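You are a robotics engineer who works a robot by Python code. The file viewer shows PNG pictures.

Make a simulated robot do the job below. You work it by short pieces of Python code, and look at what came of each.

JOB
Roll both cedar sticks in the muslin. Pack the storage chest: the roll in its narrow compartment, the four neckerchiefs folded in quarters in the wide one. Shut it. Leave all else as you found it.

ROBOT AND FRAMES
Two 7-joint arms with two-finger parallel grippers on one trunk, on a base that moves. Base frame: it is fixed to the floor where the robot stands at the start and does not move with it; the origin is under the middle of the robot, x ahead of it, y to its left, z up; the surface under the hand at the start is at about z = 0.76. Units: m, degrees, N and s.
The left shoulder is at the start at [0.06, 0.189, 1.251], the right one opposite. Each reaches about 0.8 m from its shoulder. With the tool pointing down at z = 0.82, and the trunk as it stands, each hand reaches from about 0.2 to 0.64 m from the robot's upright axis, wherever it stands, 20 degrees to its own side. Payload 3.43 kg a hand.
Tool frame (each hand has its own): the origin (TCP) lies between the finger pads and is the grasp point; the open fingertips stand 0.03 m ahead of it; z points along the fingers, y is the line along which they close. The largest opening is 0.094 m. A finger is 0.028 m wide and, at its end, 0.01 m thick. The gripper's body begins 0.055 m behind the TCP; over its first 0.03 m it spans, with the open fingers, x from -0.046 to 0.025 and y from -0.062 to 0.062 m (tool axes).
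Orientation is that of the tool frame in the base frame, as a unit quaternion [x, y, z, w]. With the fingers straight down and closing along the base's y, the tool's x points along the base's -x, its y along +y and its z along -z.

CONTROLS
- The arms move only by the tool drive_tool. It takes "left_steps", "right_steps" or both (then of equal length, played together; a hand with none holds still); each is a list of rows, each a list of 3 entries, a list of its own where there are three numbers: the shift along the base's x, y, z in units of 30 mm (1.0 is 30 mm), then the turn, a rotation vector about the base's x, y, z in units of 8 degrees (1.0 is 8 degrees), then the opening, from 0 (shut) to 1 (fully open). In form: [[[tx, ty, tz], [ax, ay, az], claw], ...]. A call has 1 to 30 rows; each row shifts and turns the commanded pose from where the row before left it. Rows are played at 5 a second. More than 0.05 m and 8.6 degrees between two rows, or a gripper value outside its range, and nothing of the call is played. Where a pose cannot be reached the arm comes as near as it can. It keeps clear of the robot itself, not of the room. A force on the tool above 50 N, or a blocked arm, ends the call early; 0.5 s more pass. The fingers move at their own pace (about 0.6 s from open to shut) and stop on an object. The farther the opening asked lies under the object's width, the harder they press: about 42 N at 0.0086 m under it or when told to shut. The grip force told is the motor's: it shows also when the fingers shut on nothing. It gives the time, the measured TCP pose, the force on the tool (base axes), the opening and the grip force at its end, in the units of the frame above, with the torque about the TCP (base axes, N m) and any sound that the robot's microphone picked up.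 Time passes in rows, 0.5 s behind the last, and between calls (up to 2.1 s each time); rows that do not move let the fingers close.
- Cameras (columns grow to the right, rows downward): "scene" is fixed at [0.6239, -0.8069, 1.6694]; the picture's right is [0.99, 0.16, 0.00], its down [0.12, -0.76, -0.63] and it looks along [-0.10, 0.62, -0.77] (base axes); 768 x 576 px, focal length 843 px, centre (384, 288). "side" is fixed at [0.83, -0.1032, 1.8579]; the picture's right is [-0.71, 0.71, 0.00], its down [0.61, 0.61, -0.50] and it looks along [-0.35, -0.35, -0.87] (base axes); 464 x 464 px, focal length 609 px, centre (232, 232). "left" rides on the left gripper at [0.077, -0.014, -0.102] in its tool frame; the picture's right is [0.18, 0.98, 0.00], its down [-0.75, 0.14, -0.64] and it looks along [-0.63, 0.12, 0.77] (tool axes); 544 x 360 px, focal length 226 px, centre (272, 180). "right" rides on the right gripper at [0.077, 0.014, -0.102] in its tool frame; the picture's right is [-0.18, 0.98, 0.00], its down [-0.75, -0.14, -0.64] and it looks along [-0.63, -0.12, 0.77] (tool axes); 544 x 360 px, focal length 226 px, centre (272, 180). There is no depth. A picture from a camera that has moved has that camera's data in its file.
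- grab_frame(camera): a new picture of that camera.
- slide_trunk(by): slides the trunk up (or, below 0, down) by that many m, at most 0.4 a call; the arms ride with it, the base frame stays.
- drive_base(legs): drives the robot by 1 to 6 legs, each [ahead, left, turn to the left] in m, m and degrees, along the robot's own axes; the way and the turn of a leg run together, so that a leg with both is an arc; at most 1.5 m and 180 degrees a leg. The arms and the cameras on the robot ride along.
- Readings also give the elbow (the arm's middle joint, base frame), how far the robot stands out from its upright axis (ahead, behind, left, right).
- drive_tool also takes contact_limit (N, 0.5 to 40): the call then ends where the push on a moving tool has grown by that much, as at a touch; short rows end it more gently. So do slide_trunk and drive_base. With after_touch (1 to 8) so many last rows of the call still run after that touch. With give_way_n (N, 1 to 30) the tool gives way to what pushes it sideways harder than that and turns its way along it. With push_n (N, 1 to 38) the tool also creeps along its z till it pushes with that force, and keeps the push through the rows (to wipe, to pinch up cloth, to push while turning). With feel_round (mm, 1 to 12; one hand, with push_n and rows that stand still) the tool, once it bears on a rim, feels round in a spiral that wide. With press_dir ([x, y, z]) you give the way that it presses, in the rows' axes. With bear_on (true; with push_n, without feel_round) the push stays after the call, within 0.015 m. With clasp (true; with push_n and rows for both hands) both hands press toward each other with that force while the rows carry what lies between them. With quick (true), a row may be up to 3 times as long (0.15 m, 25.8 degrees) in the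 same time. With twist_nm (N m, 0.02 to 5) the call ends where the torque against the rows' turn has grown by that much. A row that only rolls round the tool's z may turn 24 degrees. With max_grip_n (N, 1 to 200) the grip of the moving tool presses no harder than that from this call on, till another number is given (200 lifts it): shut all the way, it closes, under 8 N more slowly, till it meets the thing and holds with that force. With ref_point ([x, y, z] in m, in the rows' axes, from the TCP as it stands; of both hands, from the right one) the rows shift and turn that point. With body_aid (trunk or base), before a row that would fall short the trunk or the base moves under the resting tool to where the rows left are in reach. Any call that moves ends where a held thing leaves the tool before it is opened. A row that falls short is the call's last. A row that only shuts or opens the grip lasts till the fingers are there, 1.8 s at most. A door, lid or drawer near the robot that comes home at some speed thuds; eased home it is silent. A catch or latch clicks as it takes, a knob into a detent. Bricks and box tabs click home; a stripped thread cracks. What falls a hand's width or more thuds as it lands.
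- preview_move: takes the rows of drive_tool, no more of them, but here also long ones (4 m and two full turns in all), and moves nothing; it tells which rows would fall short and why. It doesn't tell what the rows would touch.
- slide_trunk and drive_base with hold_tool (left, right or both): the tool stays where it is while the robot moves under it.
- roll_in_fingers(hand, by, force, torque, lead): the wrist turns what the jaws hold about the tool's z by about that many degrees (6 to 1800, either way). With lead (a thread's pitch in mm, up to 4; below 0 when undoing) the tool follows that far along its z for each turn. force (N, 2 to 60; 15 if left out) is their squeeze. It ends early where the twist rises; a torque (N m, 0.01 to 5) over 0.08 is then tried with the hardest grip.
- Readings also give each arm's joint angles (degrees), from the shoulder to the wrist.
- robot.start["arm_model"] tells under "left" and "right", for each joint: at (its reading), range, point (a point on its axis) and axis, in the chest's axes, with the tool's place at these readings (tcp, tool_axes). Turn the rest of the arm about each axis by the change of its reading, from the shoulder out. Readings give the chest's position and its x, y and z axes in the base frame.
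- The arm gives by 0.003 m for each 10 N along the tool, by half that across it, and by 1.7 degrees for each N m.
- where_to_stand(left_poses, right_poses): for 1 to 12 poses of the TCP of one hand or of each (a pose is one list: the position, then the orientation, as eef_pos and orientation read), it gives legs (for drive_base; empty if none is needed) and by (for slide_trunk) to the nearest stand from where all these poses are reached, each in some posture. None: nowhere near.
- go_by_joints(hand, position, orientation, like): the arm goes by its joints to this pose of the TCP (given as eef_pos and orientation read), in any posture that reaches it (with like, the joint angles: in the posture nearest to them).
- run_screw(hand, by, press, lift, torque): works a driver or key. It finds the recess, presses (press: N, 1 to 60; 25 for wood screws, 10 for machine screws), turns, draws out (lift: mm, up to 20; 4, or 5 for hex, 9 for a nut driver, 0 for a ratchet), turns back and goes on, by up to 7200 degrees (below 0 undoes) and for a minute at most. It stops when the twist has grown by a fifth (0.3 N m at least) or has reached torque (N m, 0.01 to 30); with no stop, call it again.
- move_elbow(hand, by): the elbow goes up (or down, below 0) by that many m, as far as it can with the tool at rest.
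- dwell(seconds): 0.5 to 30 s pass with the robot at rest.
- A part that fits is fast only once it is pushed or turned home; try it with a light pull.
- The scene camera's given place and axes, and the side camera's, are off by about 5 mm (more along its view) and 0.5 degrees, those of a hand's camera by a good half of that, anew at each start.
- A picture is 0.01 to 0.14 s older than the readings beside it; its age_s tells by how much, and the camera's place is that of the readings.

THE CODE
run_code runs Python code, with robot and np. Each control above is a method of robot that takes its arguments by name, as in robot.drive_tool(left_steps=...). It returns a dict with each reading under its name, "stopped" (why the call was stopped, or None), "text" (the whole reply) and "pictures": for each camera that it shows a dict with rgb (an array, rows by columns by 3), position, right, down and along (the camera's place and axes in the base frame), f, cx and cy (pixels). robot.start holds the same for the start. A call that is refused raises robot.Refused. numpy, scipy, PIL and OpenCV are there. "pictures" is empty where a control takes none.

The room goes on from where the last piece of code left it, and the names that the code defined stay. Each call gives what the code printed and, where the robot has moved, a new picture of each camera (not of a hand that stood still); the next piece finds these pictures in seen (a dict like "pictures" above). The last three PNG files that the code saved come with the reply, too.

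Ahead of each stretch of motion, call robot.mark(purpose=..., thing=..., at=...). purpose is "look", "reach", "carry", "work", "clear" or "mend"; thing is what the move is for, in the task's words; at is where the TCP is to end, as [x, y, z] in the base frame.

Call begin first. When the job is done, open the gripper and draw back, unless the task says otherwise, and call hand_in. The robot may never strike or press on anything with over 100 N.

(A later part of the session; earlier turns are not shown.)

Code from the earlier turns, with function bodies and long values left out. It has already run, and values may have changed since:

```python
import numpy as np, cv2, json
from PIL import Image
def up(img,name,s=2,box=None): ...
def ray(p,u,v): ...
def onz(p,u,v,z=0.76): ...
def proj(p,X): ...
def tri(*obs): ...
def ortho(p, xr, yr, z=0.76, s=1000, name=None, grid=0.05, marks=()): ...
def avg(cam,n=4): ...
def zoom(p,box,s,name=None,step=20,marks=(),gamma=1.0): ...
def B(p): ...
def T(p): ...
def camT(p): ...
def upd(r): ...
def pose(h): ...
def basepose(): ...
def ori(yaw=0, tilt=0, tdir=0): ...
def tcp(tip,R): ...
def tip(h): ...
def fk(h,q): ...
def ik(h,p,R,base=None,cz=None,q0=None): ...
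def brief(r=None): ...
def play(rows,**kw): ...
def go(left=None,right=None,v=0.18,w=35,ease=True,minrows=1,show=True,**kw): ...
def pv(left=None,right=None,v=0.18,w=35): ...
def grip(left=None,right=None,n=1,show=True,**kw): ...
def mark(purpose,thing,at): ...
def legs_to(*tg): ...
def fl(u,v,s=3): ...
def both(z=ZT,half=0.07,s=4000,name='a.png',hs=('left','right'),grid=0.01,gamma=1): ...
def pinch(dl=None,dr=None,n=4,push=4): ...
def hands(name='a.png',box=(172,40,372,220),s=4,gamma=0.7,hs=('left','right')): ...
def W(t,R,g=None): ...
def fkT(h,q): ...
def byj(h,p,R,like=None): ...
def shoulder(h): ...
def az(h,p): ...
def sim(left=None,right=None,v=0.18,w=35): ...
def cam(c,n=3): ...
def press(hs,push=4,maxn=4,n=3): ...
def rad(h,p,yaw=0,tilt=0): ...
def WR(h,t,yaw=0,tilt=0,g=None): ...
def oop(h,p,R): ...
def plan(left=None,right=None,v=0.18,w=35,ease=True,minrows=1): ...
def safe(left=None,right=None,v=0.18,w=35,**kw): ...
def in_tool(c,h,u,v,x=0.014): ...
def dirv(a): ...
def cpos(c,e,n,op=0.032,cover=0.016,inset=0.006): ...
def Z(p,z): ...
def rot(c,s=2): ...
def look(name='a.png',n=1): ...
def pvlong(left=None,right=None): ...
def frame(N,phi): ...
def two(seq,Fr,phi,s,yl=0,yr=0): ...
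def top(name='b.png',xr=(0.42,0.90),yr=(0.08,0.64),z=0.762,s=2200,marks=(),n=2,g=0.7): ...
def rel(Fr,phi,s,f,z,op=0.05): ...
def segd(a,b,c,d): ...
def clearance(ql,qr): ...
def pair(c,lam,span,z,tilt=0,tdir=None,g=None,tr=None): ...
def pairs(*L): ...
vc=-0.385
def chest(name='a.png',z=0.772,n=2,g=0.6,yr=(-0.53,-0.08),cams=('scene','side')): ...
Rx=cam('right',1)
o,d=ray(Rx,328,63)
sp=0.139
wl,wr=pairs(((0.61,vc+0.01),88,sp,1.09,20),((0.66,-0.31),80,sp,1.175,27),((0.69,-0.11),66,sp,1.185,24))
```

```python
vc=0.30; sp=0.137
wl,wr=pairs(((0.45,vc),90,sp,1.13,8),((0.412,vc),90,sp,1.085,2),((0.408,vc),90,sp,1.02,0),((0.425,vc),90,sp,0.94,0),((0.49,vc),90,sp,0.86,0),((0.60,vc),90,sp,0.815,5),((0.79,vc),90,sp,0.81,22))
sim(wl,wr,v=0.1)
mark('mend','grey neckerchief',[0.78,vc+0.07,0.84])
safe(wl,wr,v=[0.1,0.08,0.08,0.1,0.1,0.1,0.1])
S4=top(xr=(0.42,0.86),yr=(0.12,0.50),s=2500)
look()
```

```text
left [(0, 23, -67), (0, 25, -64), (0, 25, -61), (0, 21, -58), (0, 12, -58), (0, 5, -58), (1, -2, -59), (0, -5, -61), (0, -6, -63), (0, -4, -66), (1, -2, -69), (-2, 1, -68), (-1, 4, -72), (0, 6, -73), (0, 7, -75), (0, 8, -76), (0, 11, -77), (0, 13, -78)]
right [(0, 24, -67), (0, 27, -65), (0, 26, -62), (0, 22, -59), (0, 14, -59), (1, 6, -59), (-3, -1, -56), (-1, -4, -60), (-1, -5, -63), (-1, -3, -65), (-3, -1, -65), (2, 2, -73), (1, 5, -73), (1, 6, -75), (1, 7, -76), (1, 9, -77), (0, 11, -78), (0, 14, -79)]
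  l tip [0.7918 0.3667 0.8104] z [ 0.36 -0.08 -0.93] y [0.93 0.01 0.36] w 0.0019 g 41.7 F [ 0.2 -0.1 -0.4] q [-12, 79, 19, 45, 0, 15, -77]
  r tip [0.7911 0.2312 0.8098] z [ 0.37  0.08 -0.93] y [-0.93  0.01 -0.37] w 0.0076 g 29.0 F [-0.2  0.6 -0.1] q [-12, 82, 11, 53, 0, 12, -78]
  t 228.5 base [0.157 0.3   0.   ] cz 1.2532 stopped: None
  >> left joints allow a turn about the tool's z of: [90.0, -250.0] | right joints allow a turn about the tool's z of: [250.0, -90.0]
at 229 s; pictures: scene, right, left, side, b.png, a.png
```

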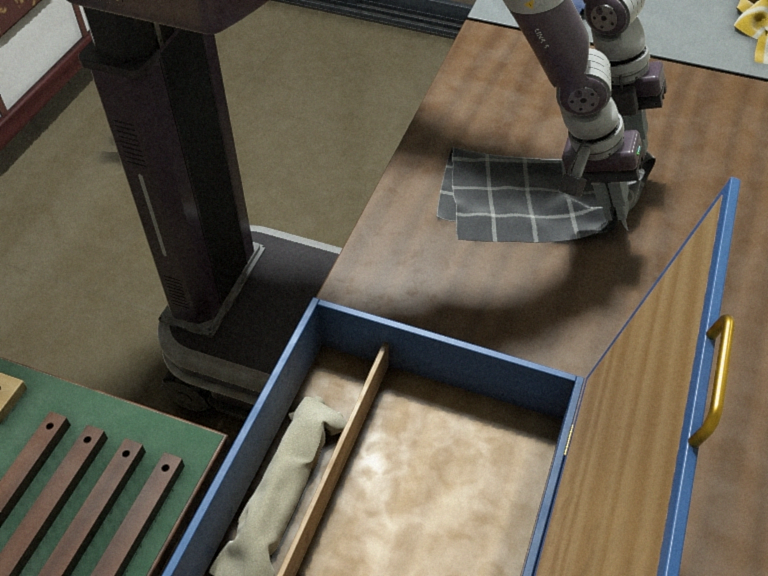

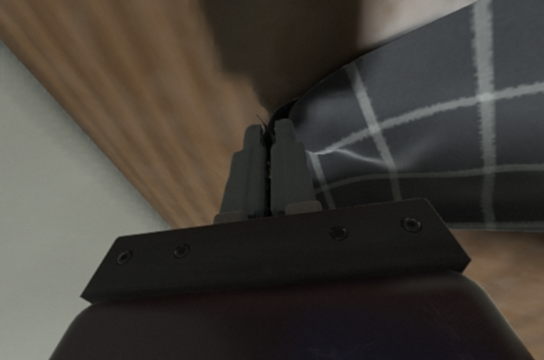

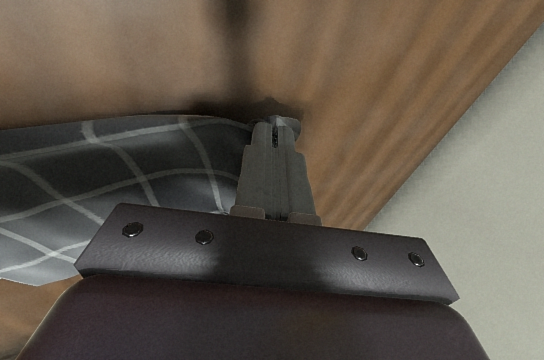

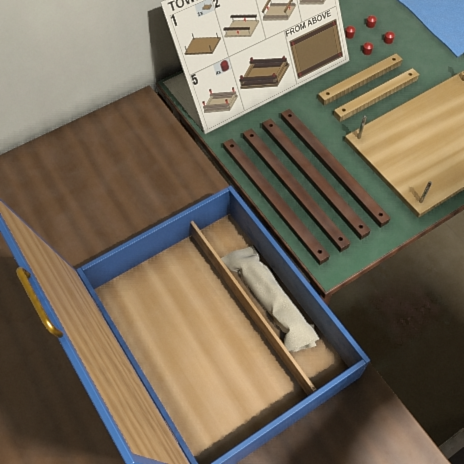

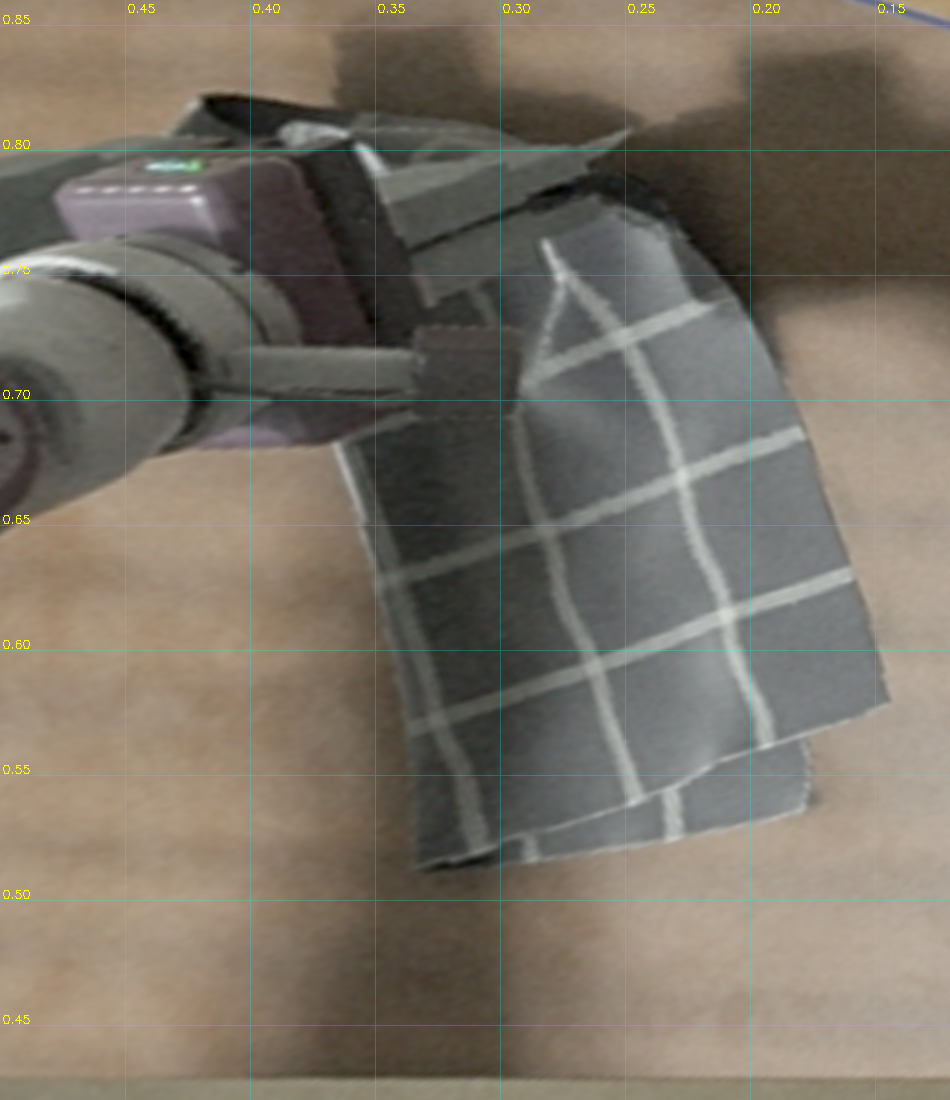

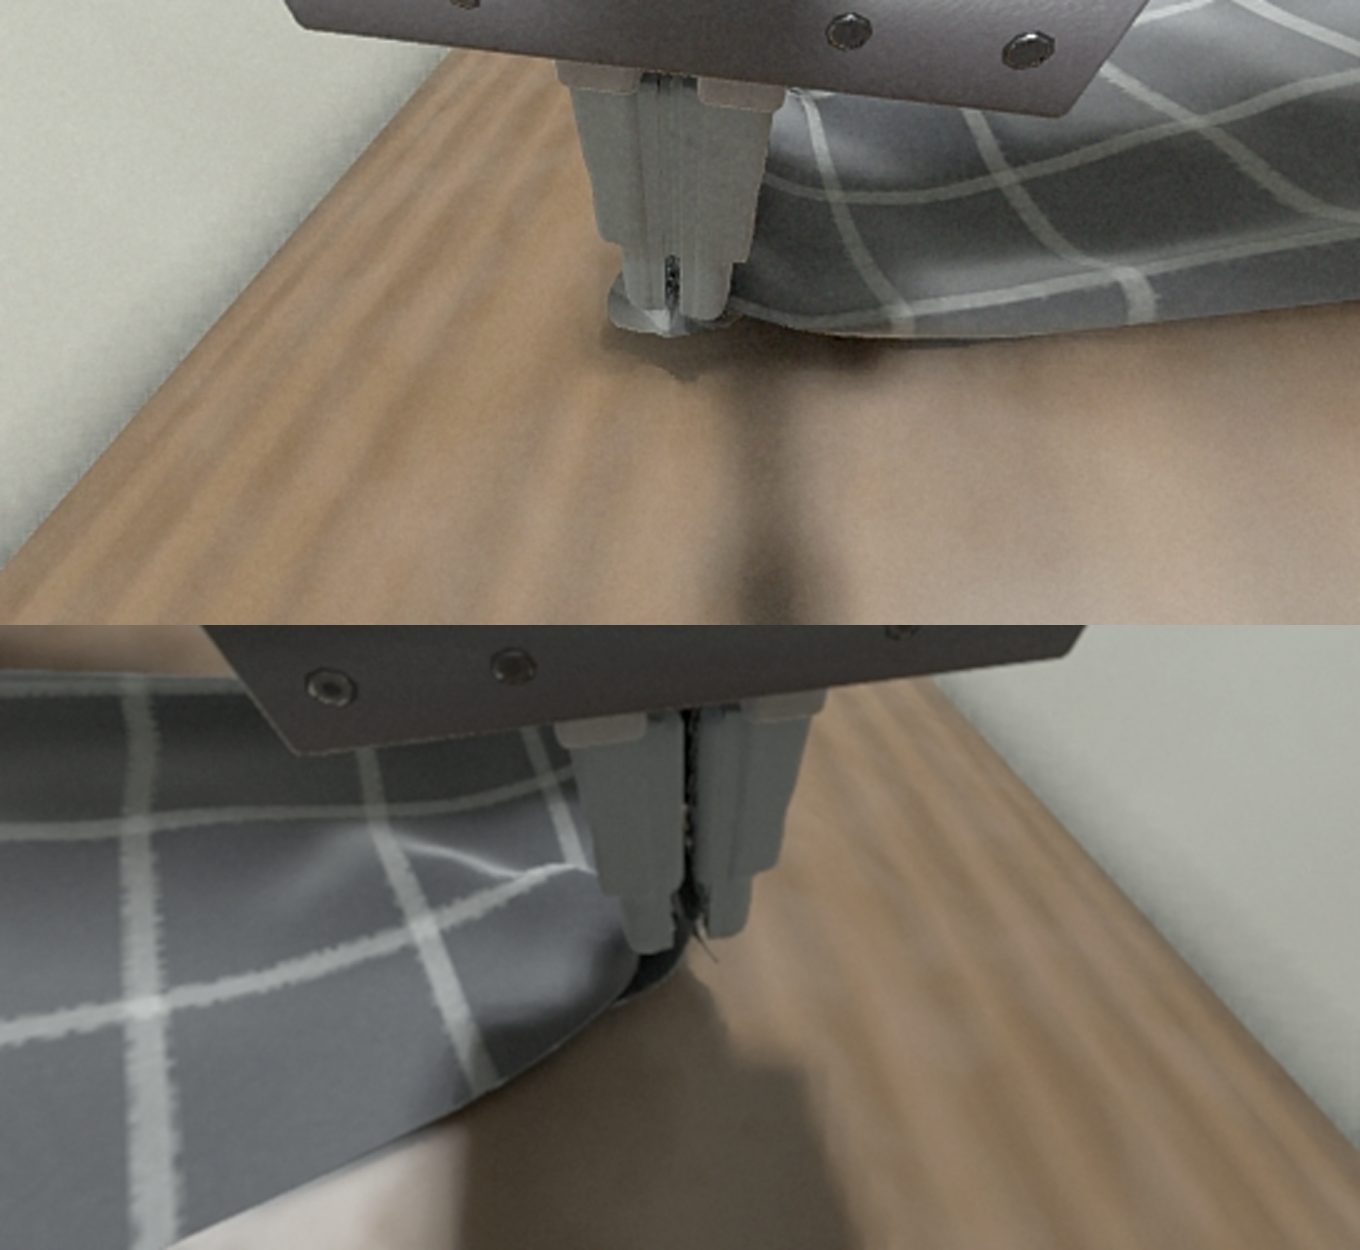

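```python
brief()
```

```text
  l tip [0.7918 0.3667 0.8104] z [ 0.36 -0.08 -0.93] y [0.93 0.01 0.36] w 0.0019 g 41.7 F [ 0.2 -0.1 -0.4] q [-12, 79, 19, 45, 0, 15, -77]
  r tip [0.7911 0.2312 0.8098] z [ 0.37  0.08 -0.93] y [-0.93  0.01 -0.37] w 0.0076 g 29.0 F [-0.2  0.6 -0.1] q [-12, 82, 11, 53, 0, 12, -78]
  t 228.5 base [0.157 0.3   0.   ] cz 1.2532 stopped: None
  >> left joints allow a turn about the tool's z of: [90.0, -250.0] | right joints allow a turn about the tool's z of: [250.0, -90.0]
at 229 s; pictures: none, as the robot has not moved
```

```python
c=top(xr=(0.42,0.95),yr=(0.0,0.6),s=1800)
Image.fromarray(cv2.resize(c['rgb'],None,fx=1.6,fy=1.6,interpolation=cv2.INTER_CUBIC)).save('c.png')
look('a.png')
```

```text
at 229 s; pictures: b.png, c.png, a.png
```

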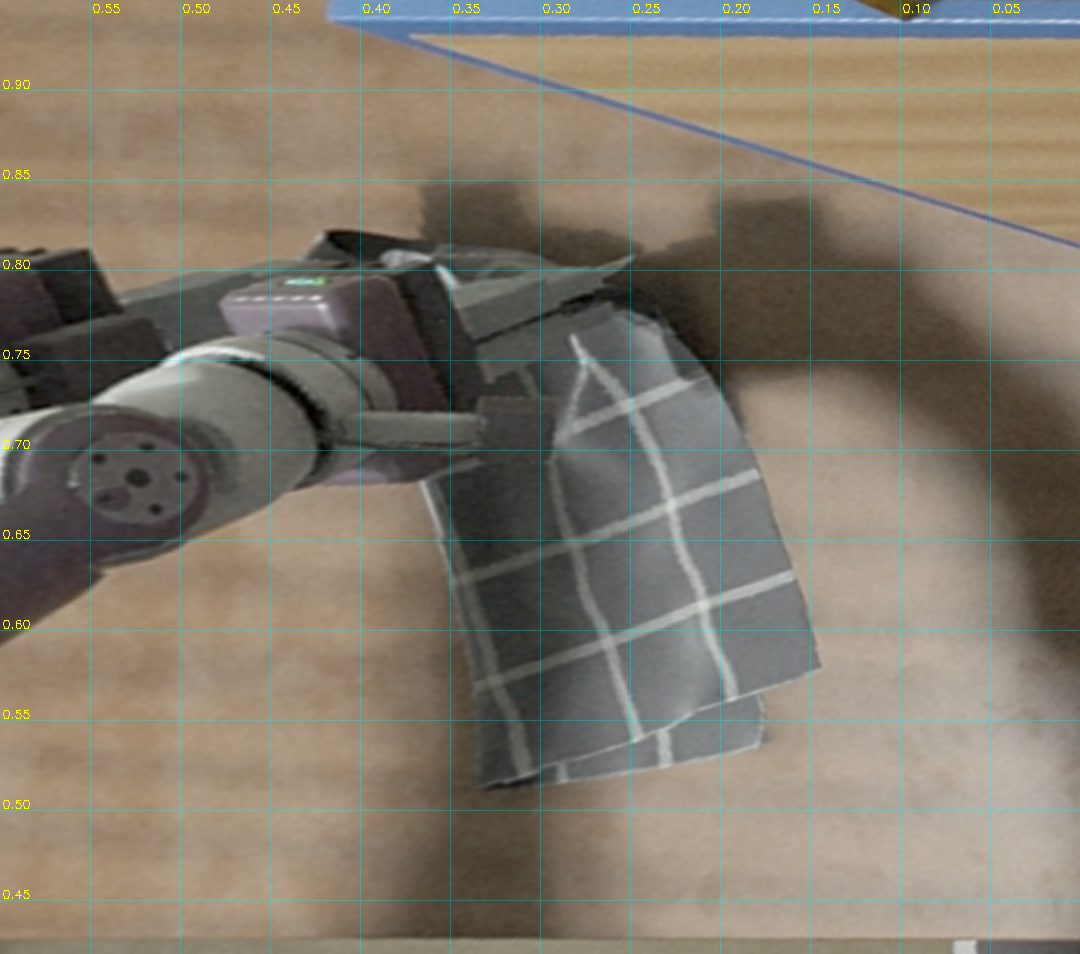

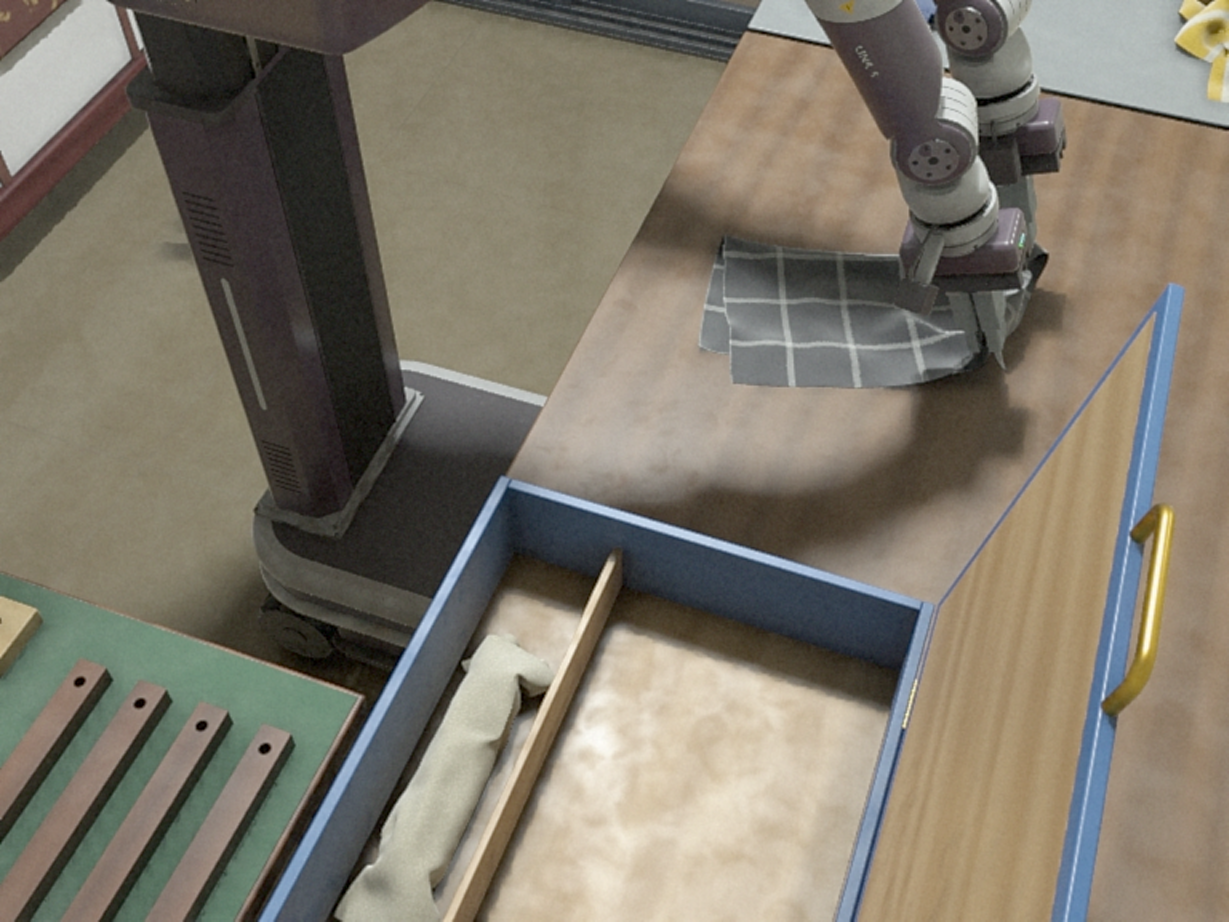

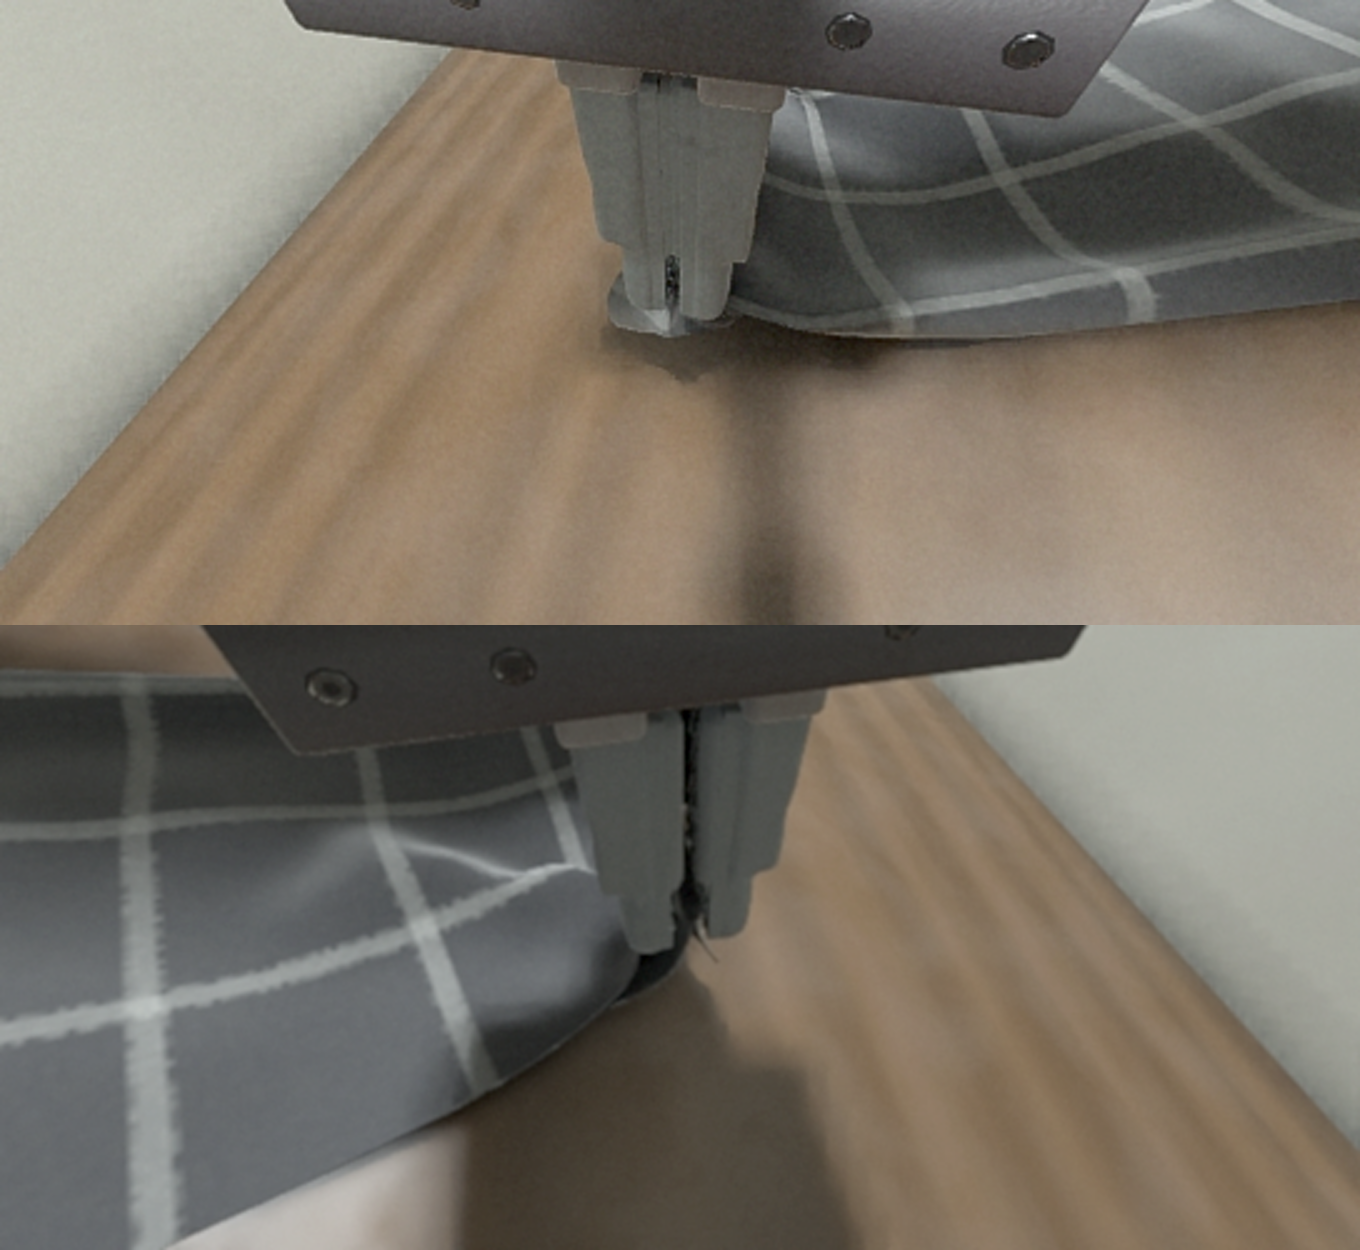

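```python
mark('mend','plaid neckerchief',[0.805,0.365,0.795])
r=upd(robot.drive_base(legs=legs_to([0.25,0.29,0]),hold_tool='both')); brief(r)
wl=[WR('left',[0.803,0.366,0.772],-90,0)]; wr=[WR('right',[0.800,0.226,0.778],90,0)]
safe(wl,wr,v=0.08,w=25)
hands('a.png',box=(122,20,422,260),s=2.6)
top(xr=(0.42,0.95),yr=(0.0,0.6),s=1600)
```

```text
l tip [0.7899 0.3673 0.8098] z [ 0.36 -0.08 -0.93] y [0.93 0.01 0.36] w 0.0019 g 42.6 F [ 0.5 -0.3 -0.5] q [-14, 53, 58, 46, -15, 2, -61]
  r tip [0.79   0.2313 0.8099] z [ 0.37  0.08 -0.93] y [-0.93  0.01 -0.37] w 0.0076 g 29.2 F [-0.   0.7  0.1] q [-16, 52, 60, 42, -25, 4, -49]
  t 231.1 base [ 0.252  0.291 -0.1  ] cz 1.2544 stopped: None
  l tip [0.8031 0.3652 0.772 ] z [ 0.01  0.   -1.  ] y [1.   0.   0.01] w 0.0019 g 41.8 F [ 0.2 -0.8  0.4] q [-13, 86, 18, 36, 0, 39, -76]
  r tip [0.7993 0.2254 0.7778] z [ 0.  0. -1.] y [-1.  0.  0.] w 0.0073 g 28.6 F [0.4 1.2 0.5] q [-14, 87, 11, 45, 0, 37, -76]
  t 233.3 base [ 0.252  0.291 -0.1  ] cz 1.2554 stopped: None
  >> left joints allow a turn about the tool's z of: [90.0, -250.0] | right joints allow a turn about the tool's z of: [240.0, -90.0]
at 233 s; pictures: scene, right, left, side, a.png, b.png
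```

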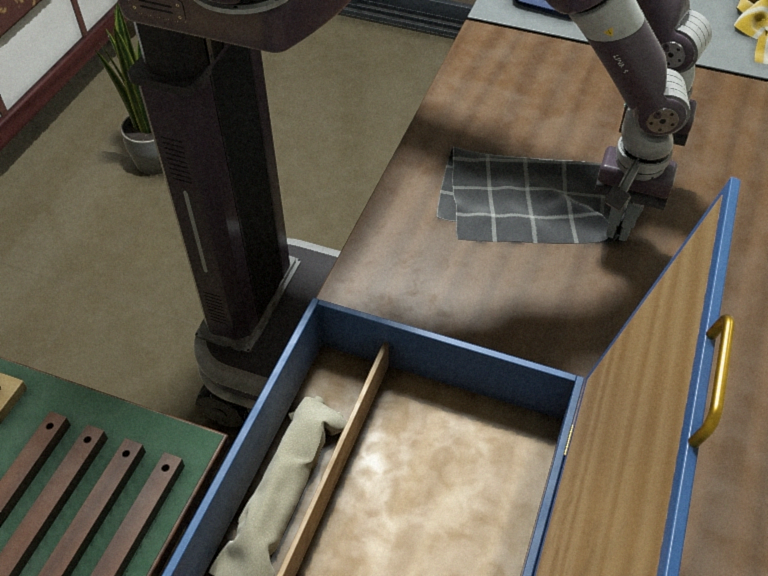

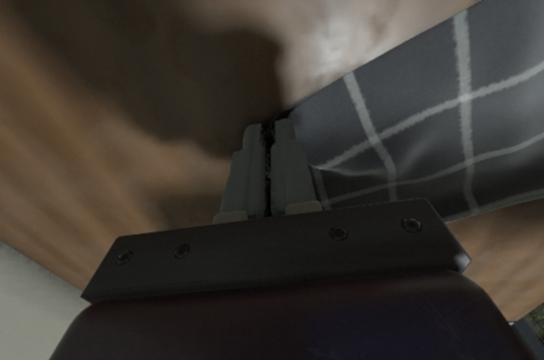

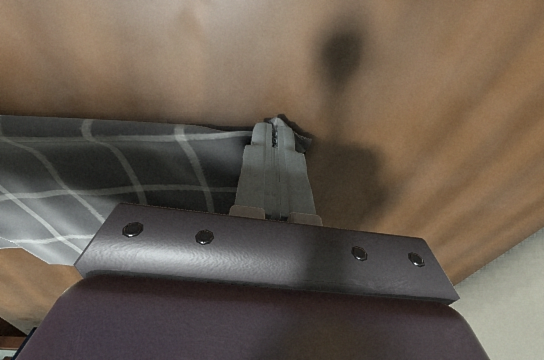

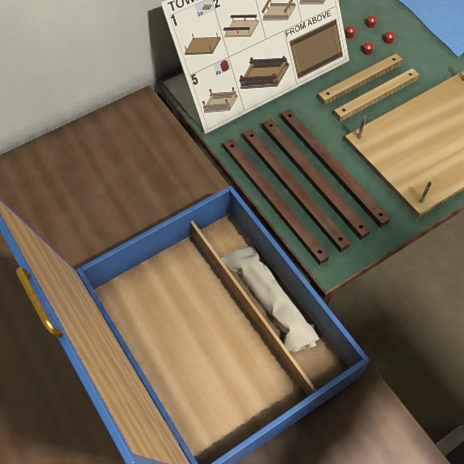

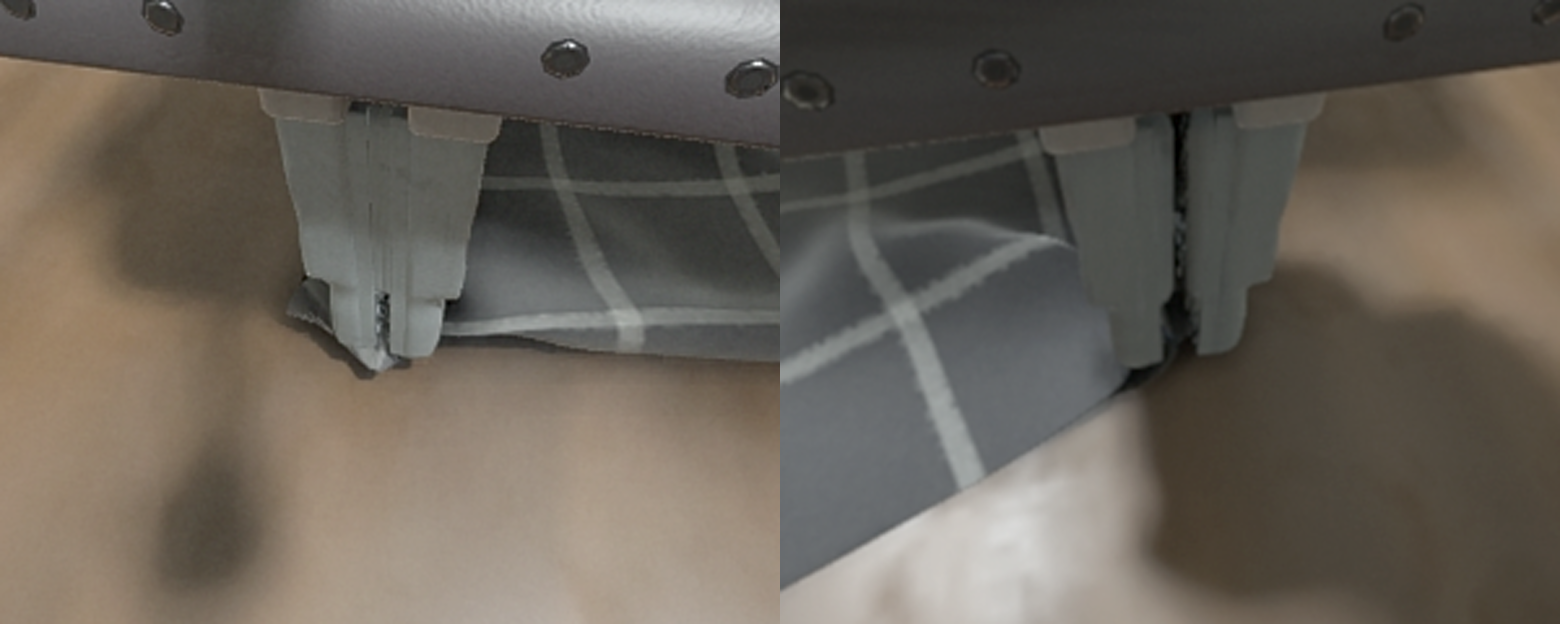

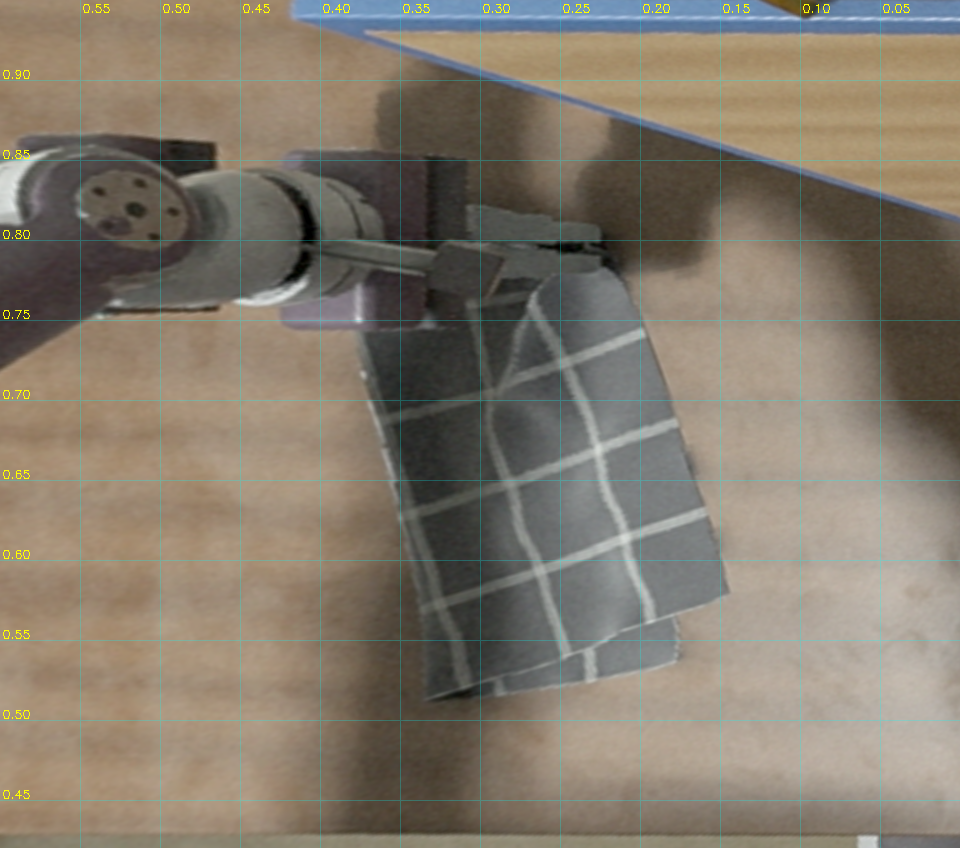

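```python
mark('mend','plaid neckerchief',[0.84,0.22,0.775])
wl=[WR('left',[0.803,0.366,0.7615],-90,0,0.0),WR('left',[0.828,0.370,0.7615],-90,0,0.05),WR('left',[0.828,0.372,0.80],-90,0,0.05)]
wr=[WR('right',[0.802,0.226,0.776],90,0,0.0),WR('right',[0.840,0.232,0.776],90,3,0.075),WR('right',[0.845,0.233,0.778],90,4,0.075)]
safe(wl,wr,v=0.05,w=25)
hands('a.png',box=(122,20,422,260),s=2.6,gamma=0.6)
top(xr=(0.42,0.95),yr=(0.0,0.6),s=1600)
```

```text
l tip [0.8276 0.3723 0.7991] z [-0.01  0.   -1.  ] y [ 1.    0.   -0.01] w 0.05 g 0.0 F [ 0.2 -0.1  0. ] q [-12, 90, 5, 40, 0, 45, -78]
  r tip [0.8459 0.2326 0.7778] z [ 0.07  0.02 -1.  ] y [-1.   -0.   -0.07] w 0.0756 g 0.5 F [-0.2  0.4  0.2] q [-14, 99, 2, 30, 0, 45, -76]
  t 235.7 base [ 0.252  0.291 -0.1  ] cz 1.2538 stopped: None
  >> left joints allow a turn about the tool's z of: [90.0, -250.0] | right joints allow a turn about the tool's z of: [240.0, -90.0]
at 236 s; pictures: scene, right, left, side, a.png, b.png
```

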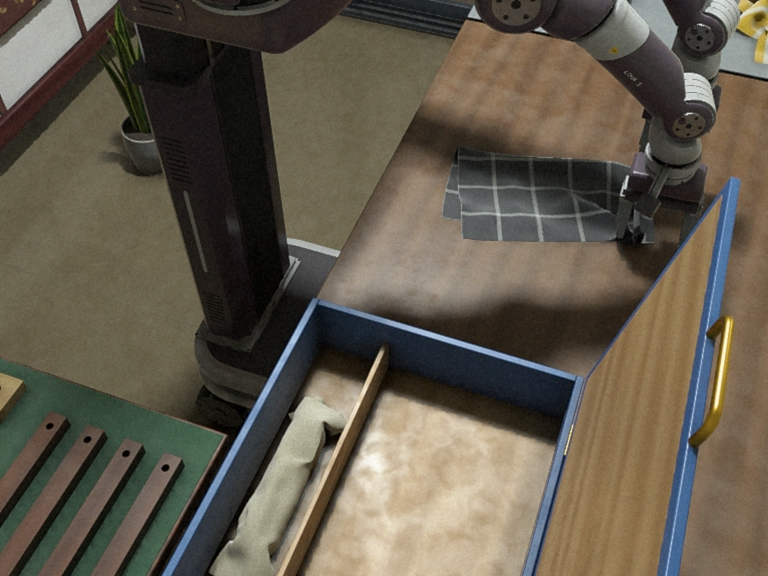

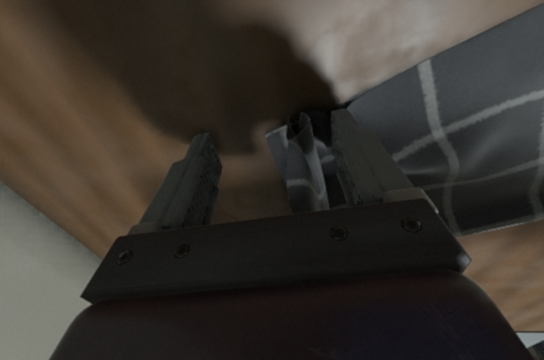

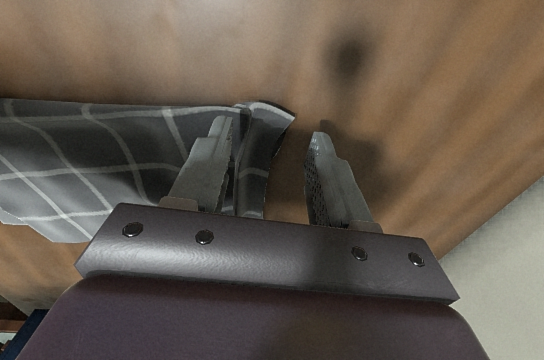

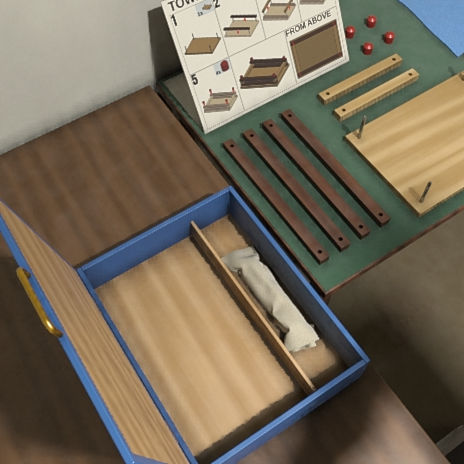

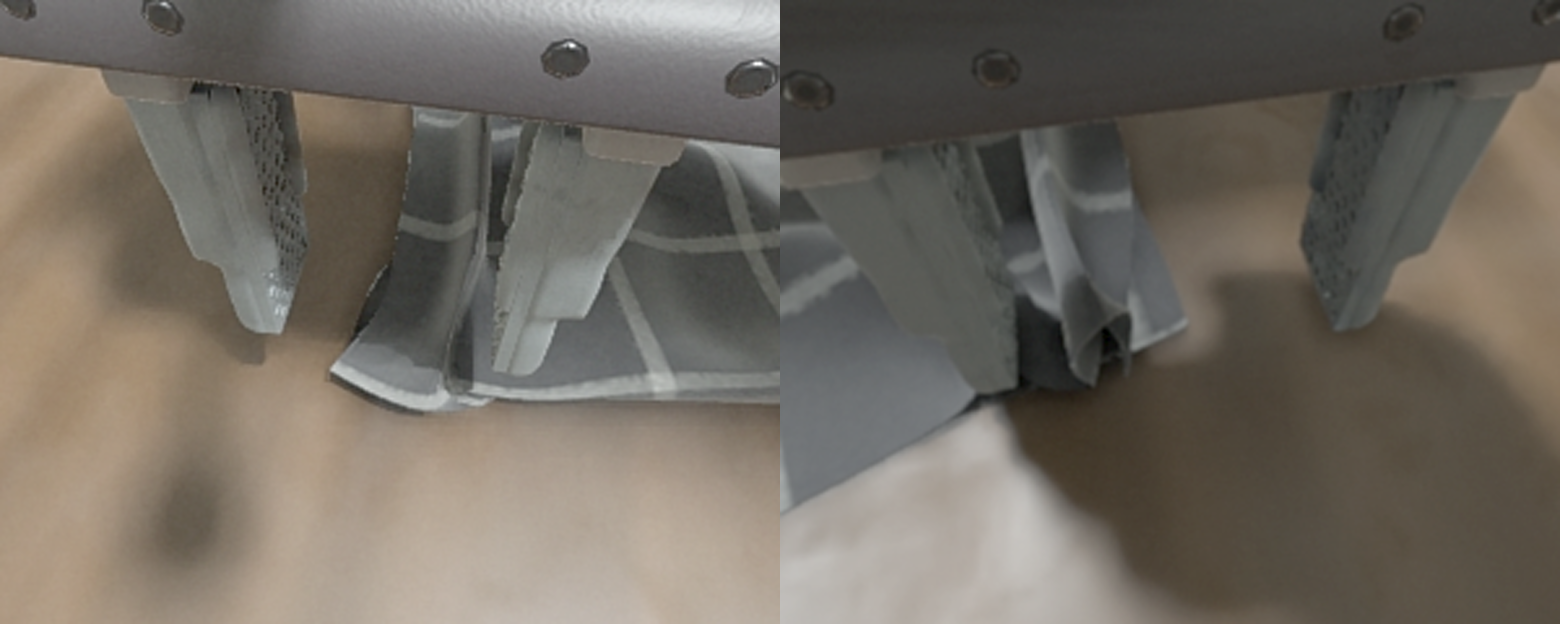

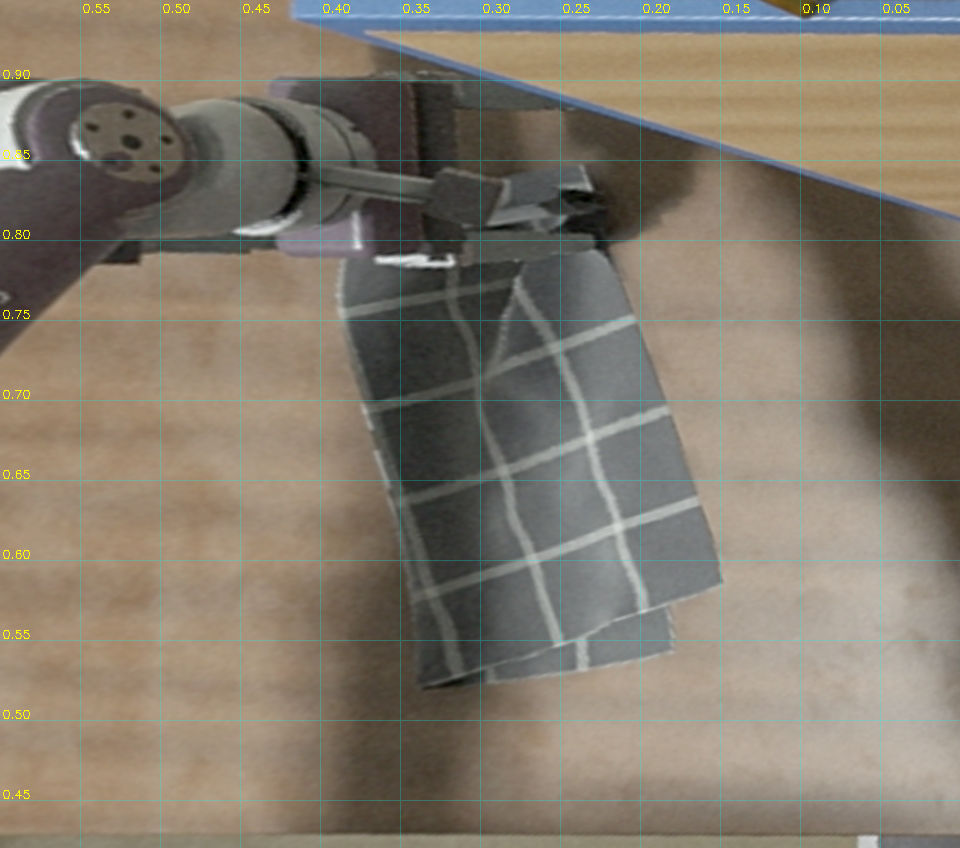

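```python
mark('reach','plaid neckerchief',[0.70,0.19,0.90])
wl=[WR('left',[0.80,0.385,0.85],-88,0,0.045),WR('left',[0.70,0.40,0.88],-81,0,0.045)]
wr=[WR('right',[0.835,0.225,0.84],92,3,0.06),WR('right',[0.72,0.185,0.87],100,0,0.045)]
safe(wl,wr,v=0.15,w=30)
ims=[]
for h in ('left','right'):
    c=cam(h); c['rgb']=(255*(c['rgb']/255.)**0.6).astype(np.uint8)
    ims.append(ortho(c,(0.48,0.92),(0.10,0.46),z=0.765,s=2000))
Image.fromarray(np.hstack(ims)).save('a.png')
top(xr=(0.42,0.95),yr=(0.0,0.6),s=1600)
```

```text
l tip [0.7001 0.3999 0.8815] z [ 0.01 -0.   -1.  ] y [0.99 0.15 0.01] w 0.0454 g 0.0 F [ 0.2 -0.1  0. ] q [-12, 48, 28, 87, 0, 17, -70]
  r tip [0.7191 0.1843 0.8697] z [ 0. -0. -1.] y [-0.99 -0.17 -0.  ] w 0.0464 g 0.0 F [0.2 0.4 0.2] q [-12, 52, 28, 80, -1, 20, -88]
  t 237.7 base [ 0.252  0.291 -0.1  ] cz 1.2536 stopped: None
  >> left joints allow a turn about the tool's z of: [100.0, -240.0] | right joints allow a turn about the tool's z of: [260.0, -80.0]
at 238 s; pictures: scene, right, left, side, a.png, b.png
```

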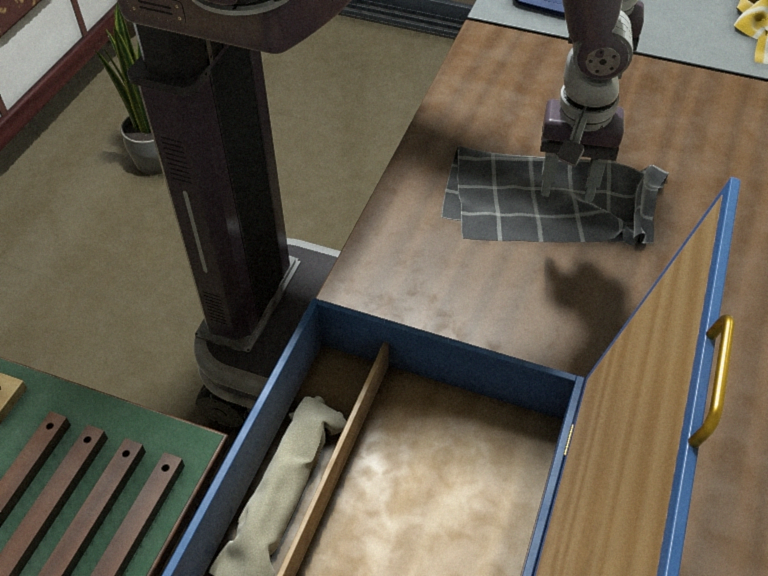

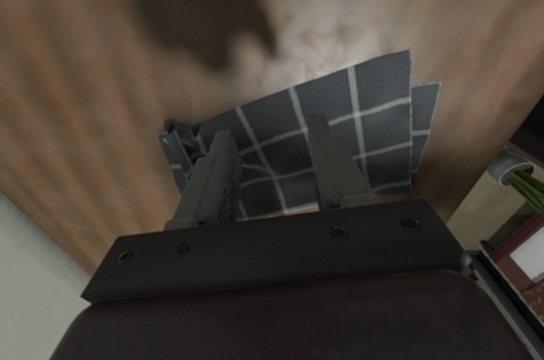

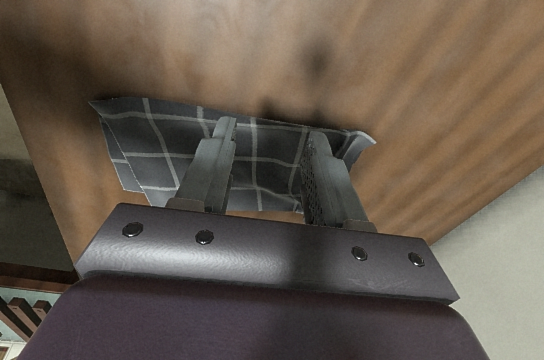

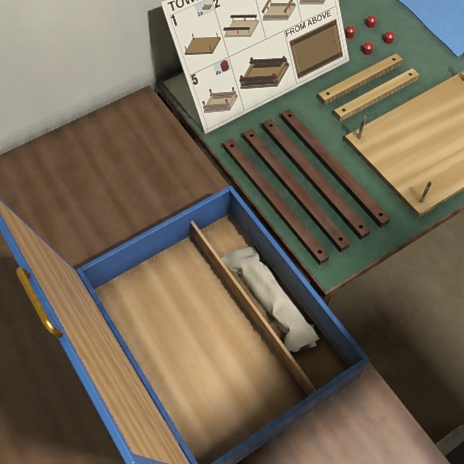

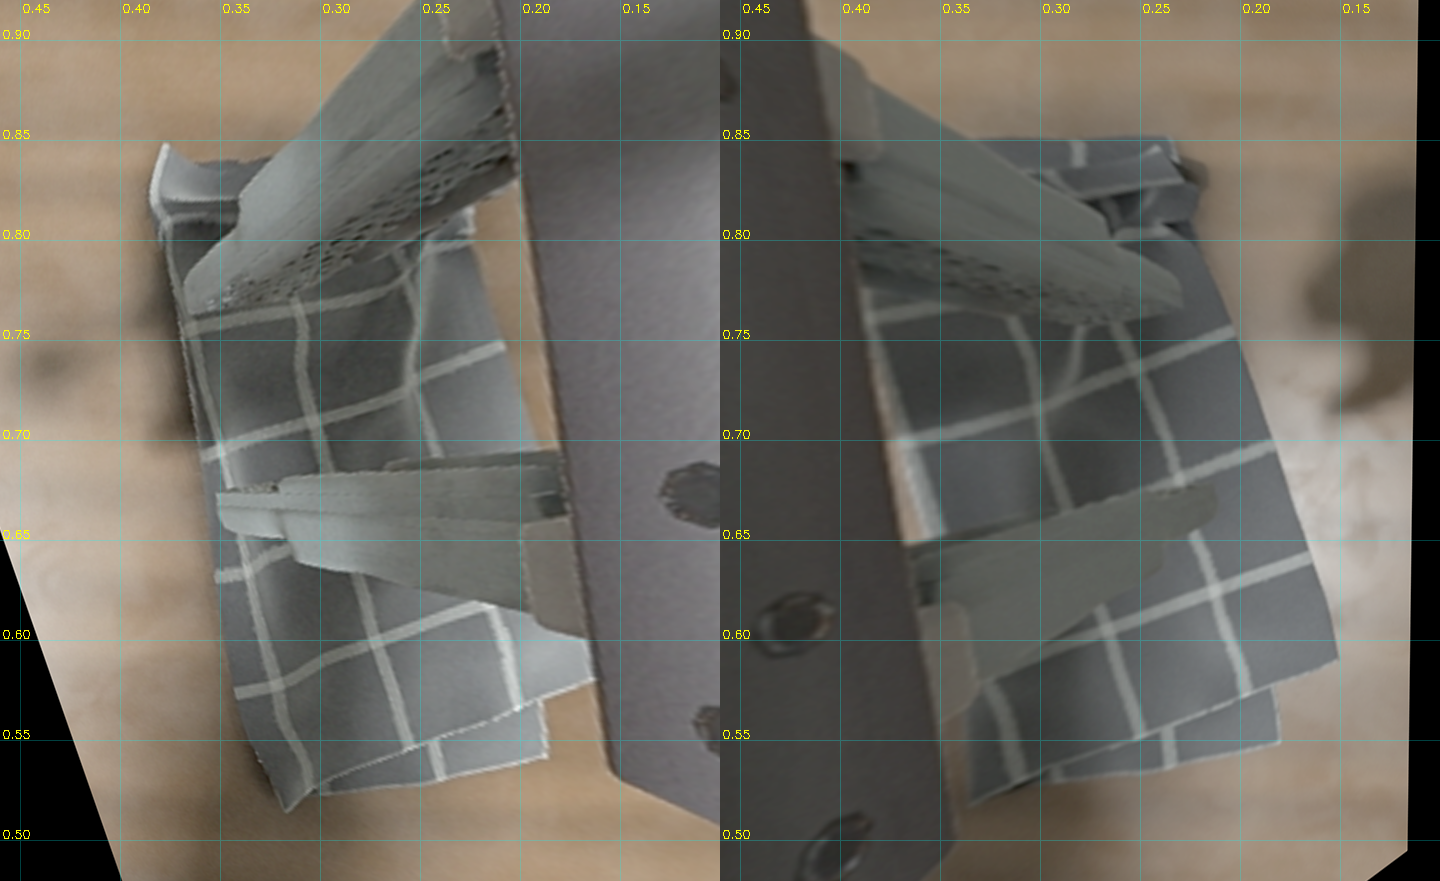

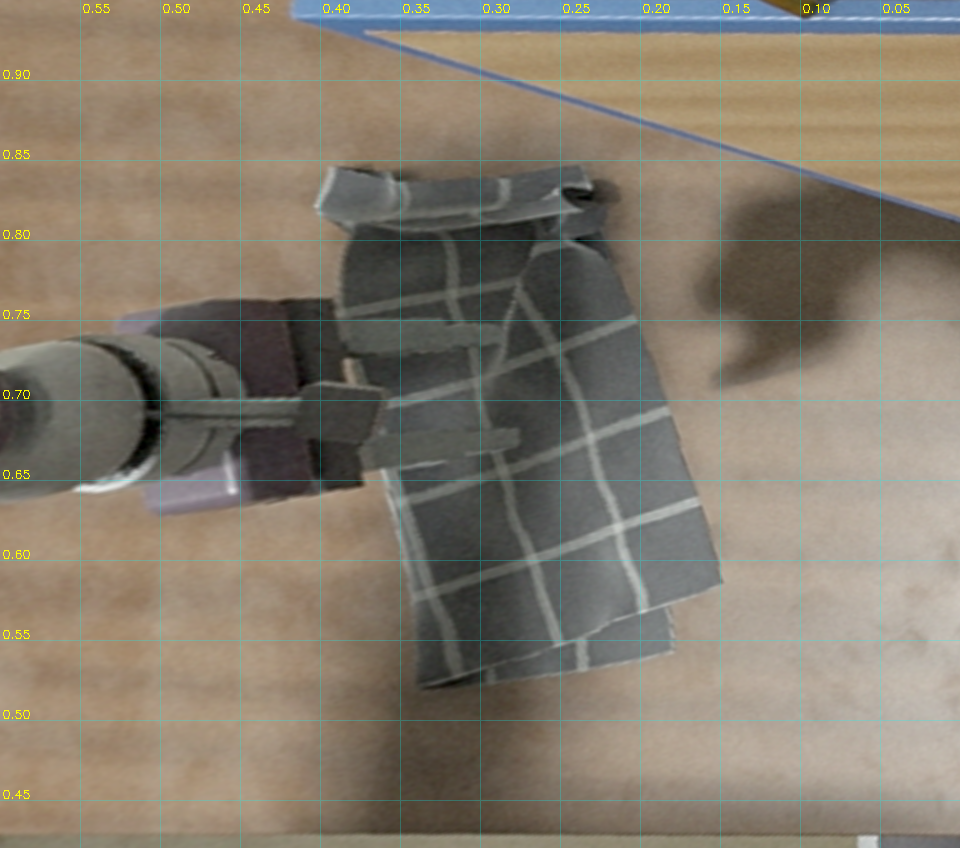

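```python
mark('mend','plaid neckerchief',[0.749,0.214,0.795])
safe(None,[WR('right',[0.748,0.212,0.80],109,0,0.042),WR('right',[0.749,0.214,0.769],109,0,0.042)],v=[0.15,0.06])
press(['right'],push=10)
pinch(None,np.zeros(3),push=10)
safe(None,[WR('right',[0.735,0.228,0.80],105,0),WR('right',[0.712,0.245,0.805],100,0)],v=0.08)
c=cam('right'); c['rgb']=(255*(c['rgb']/255.)**0.6).astype(np.uint8)
ortho(c,(0.48,0.92),(0.10,0.46),z=0.762,s=2000,name='a.png')
top(xr=(0.42,0.95),yr=(0.0,0.6),s=1600)
```

```text
l tip [0.7    0.4    0.8814] z [ 0. -0. -1.] y [0.99 0.15 0.  ] w 0.0454 g 0.0 F [ 0.3 -0.3 -0.1] q [-12, 48, 28, 87, 0, 17, -70]
  r tip [0.7497 0.2146 0.7691] z [-0.  0. -1.] y [-0.95 -0.33 -0.  ] w 0.0435 g 0.0 F [0.  0.3 0. ] q [-14, 76, 22, 58, 0, 25, -95]
  t 239.4 base [ 0.252  0.291 -0.1  ] cz 1.2536 stopped: None
  >> right joints allow a turn about the tool's z of: [260.0, -70.0]
  press [np.float64(10.5)] [np.float64(0.7645)]
  l tip [0.7    0.4002 0.881 ] z [ 0.01 -0.   -1.  ] y [0.99 0.15 0.01] w 0.0454 g 0.1 F [ 0.1 -0.3  0. ] q [-12, 48, 28, 87, 0, 17, -70]
  r tip [0.7502 0.2145 0.7645] z [ 0.    0.01 -1.  ] y [-0.94 -0.33 -0.01] w 0.0021 g 32.6 F [ 1.1  1.1 10.2] q [-14, 77, 21, 57, 1, 24, -96]
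  t 242.9 base [ 0.252  0.291 -0.1  ] cz 1.2538 stopped: None
  >> right joints allow a turn about the tool's z of: [260.0, -70.0]
  l tip [0.7001 0.4001 0.881 ] z [ 0. -0. -1.] y [0.99 0.15 0.  ] w 0.0454 g 0.1 F [ 0.  -0.1  0. ] q [-12, 48, 28, 87, 0, 17, -70]
  r tip [0.7106 0.2451 0.8011] z [-0.01 -0.01 -1.  ] y [-0.99 -0.17  0.01] w 0.0021 g 32.8 F [0.2 0.2 0.2] q [-20, 65, 27, 68, -1, 20, -79]
  t 244.5 base [ 0.252  0.291 -0.1  ] cz 1.2537 stopped: None
  >> right joints allow a turn about the tool's z of: [250.0, -90.0]
at 245 s; pictures: scene, right, side, a.png, b.png
```

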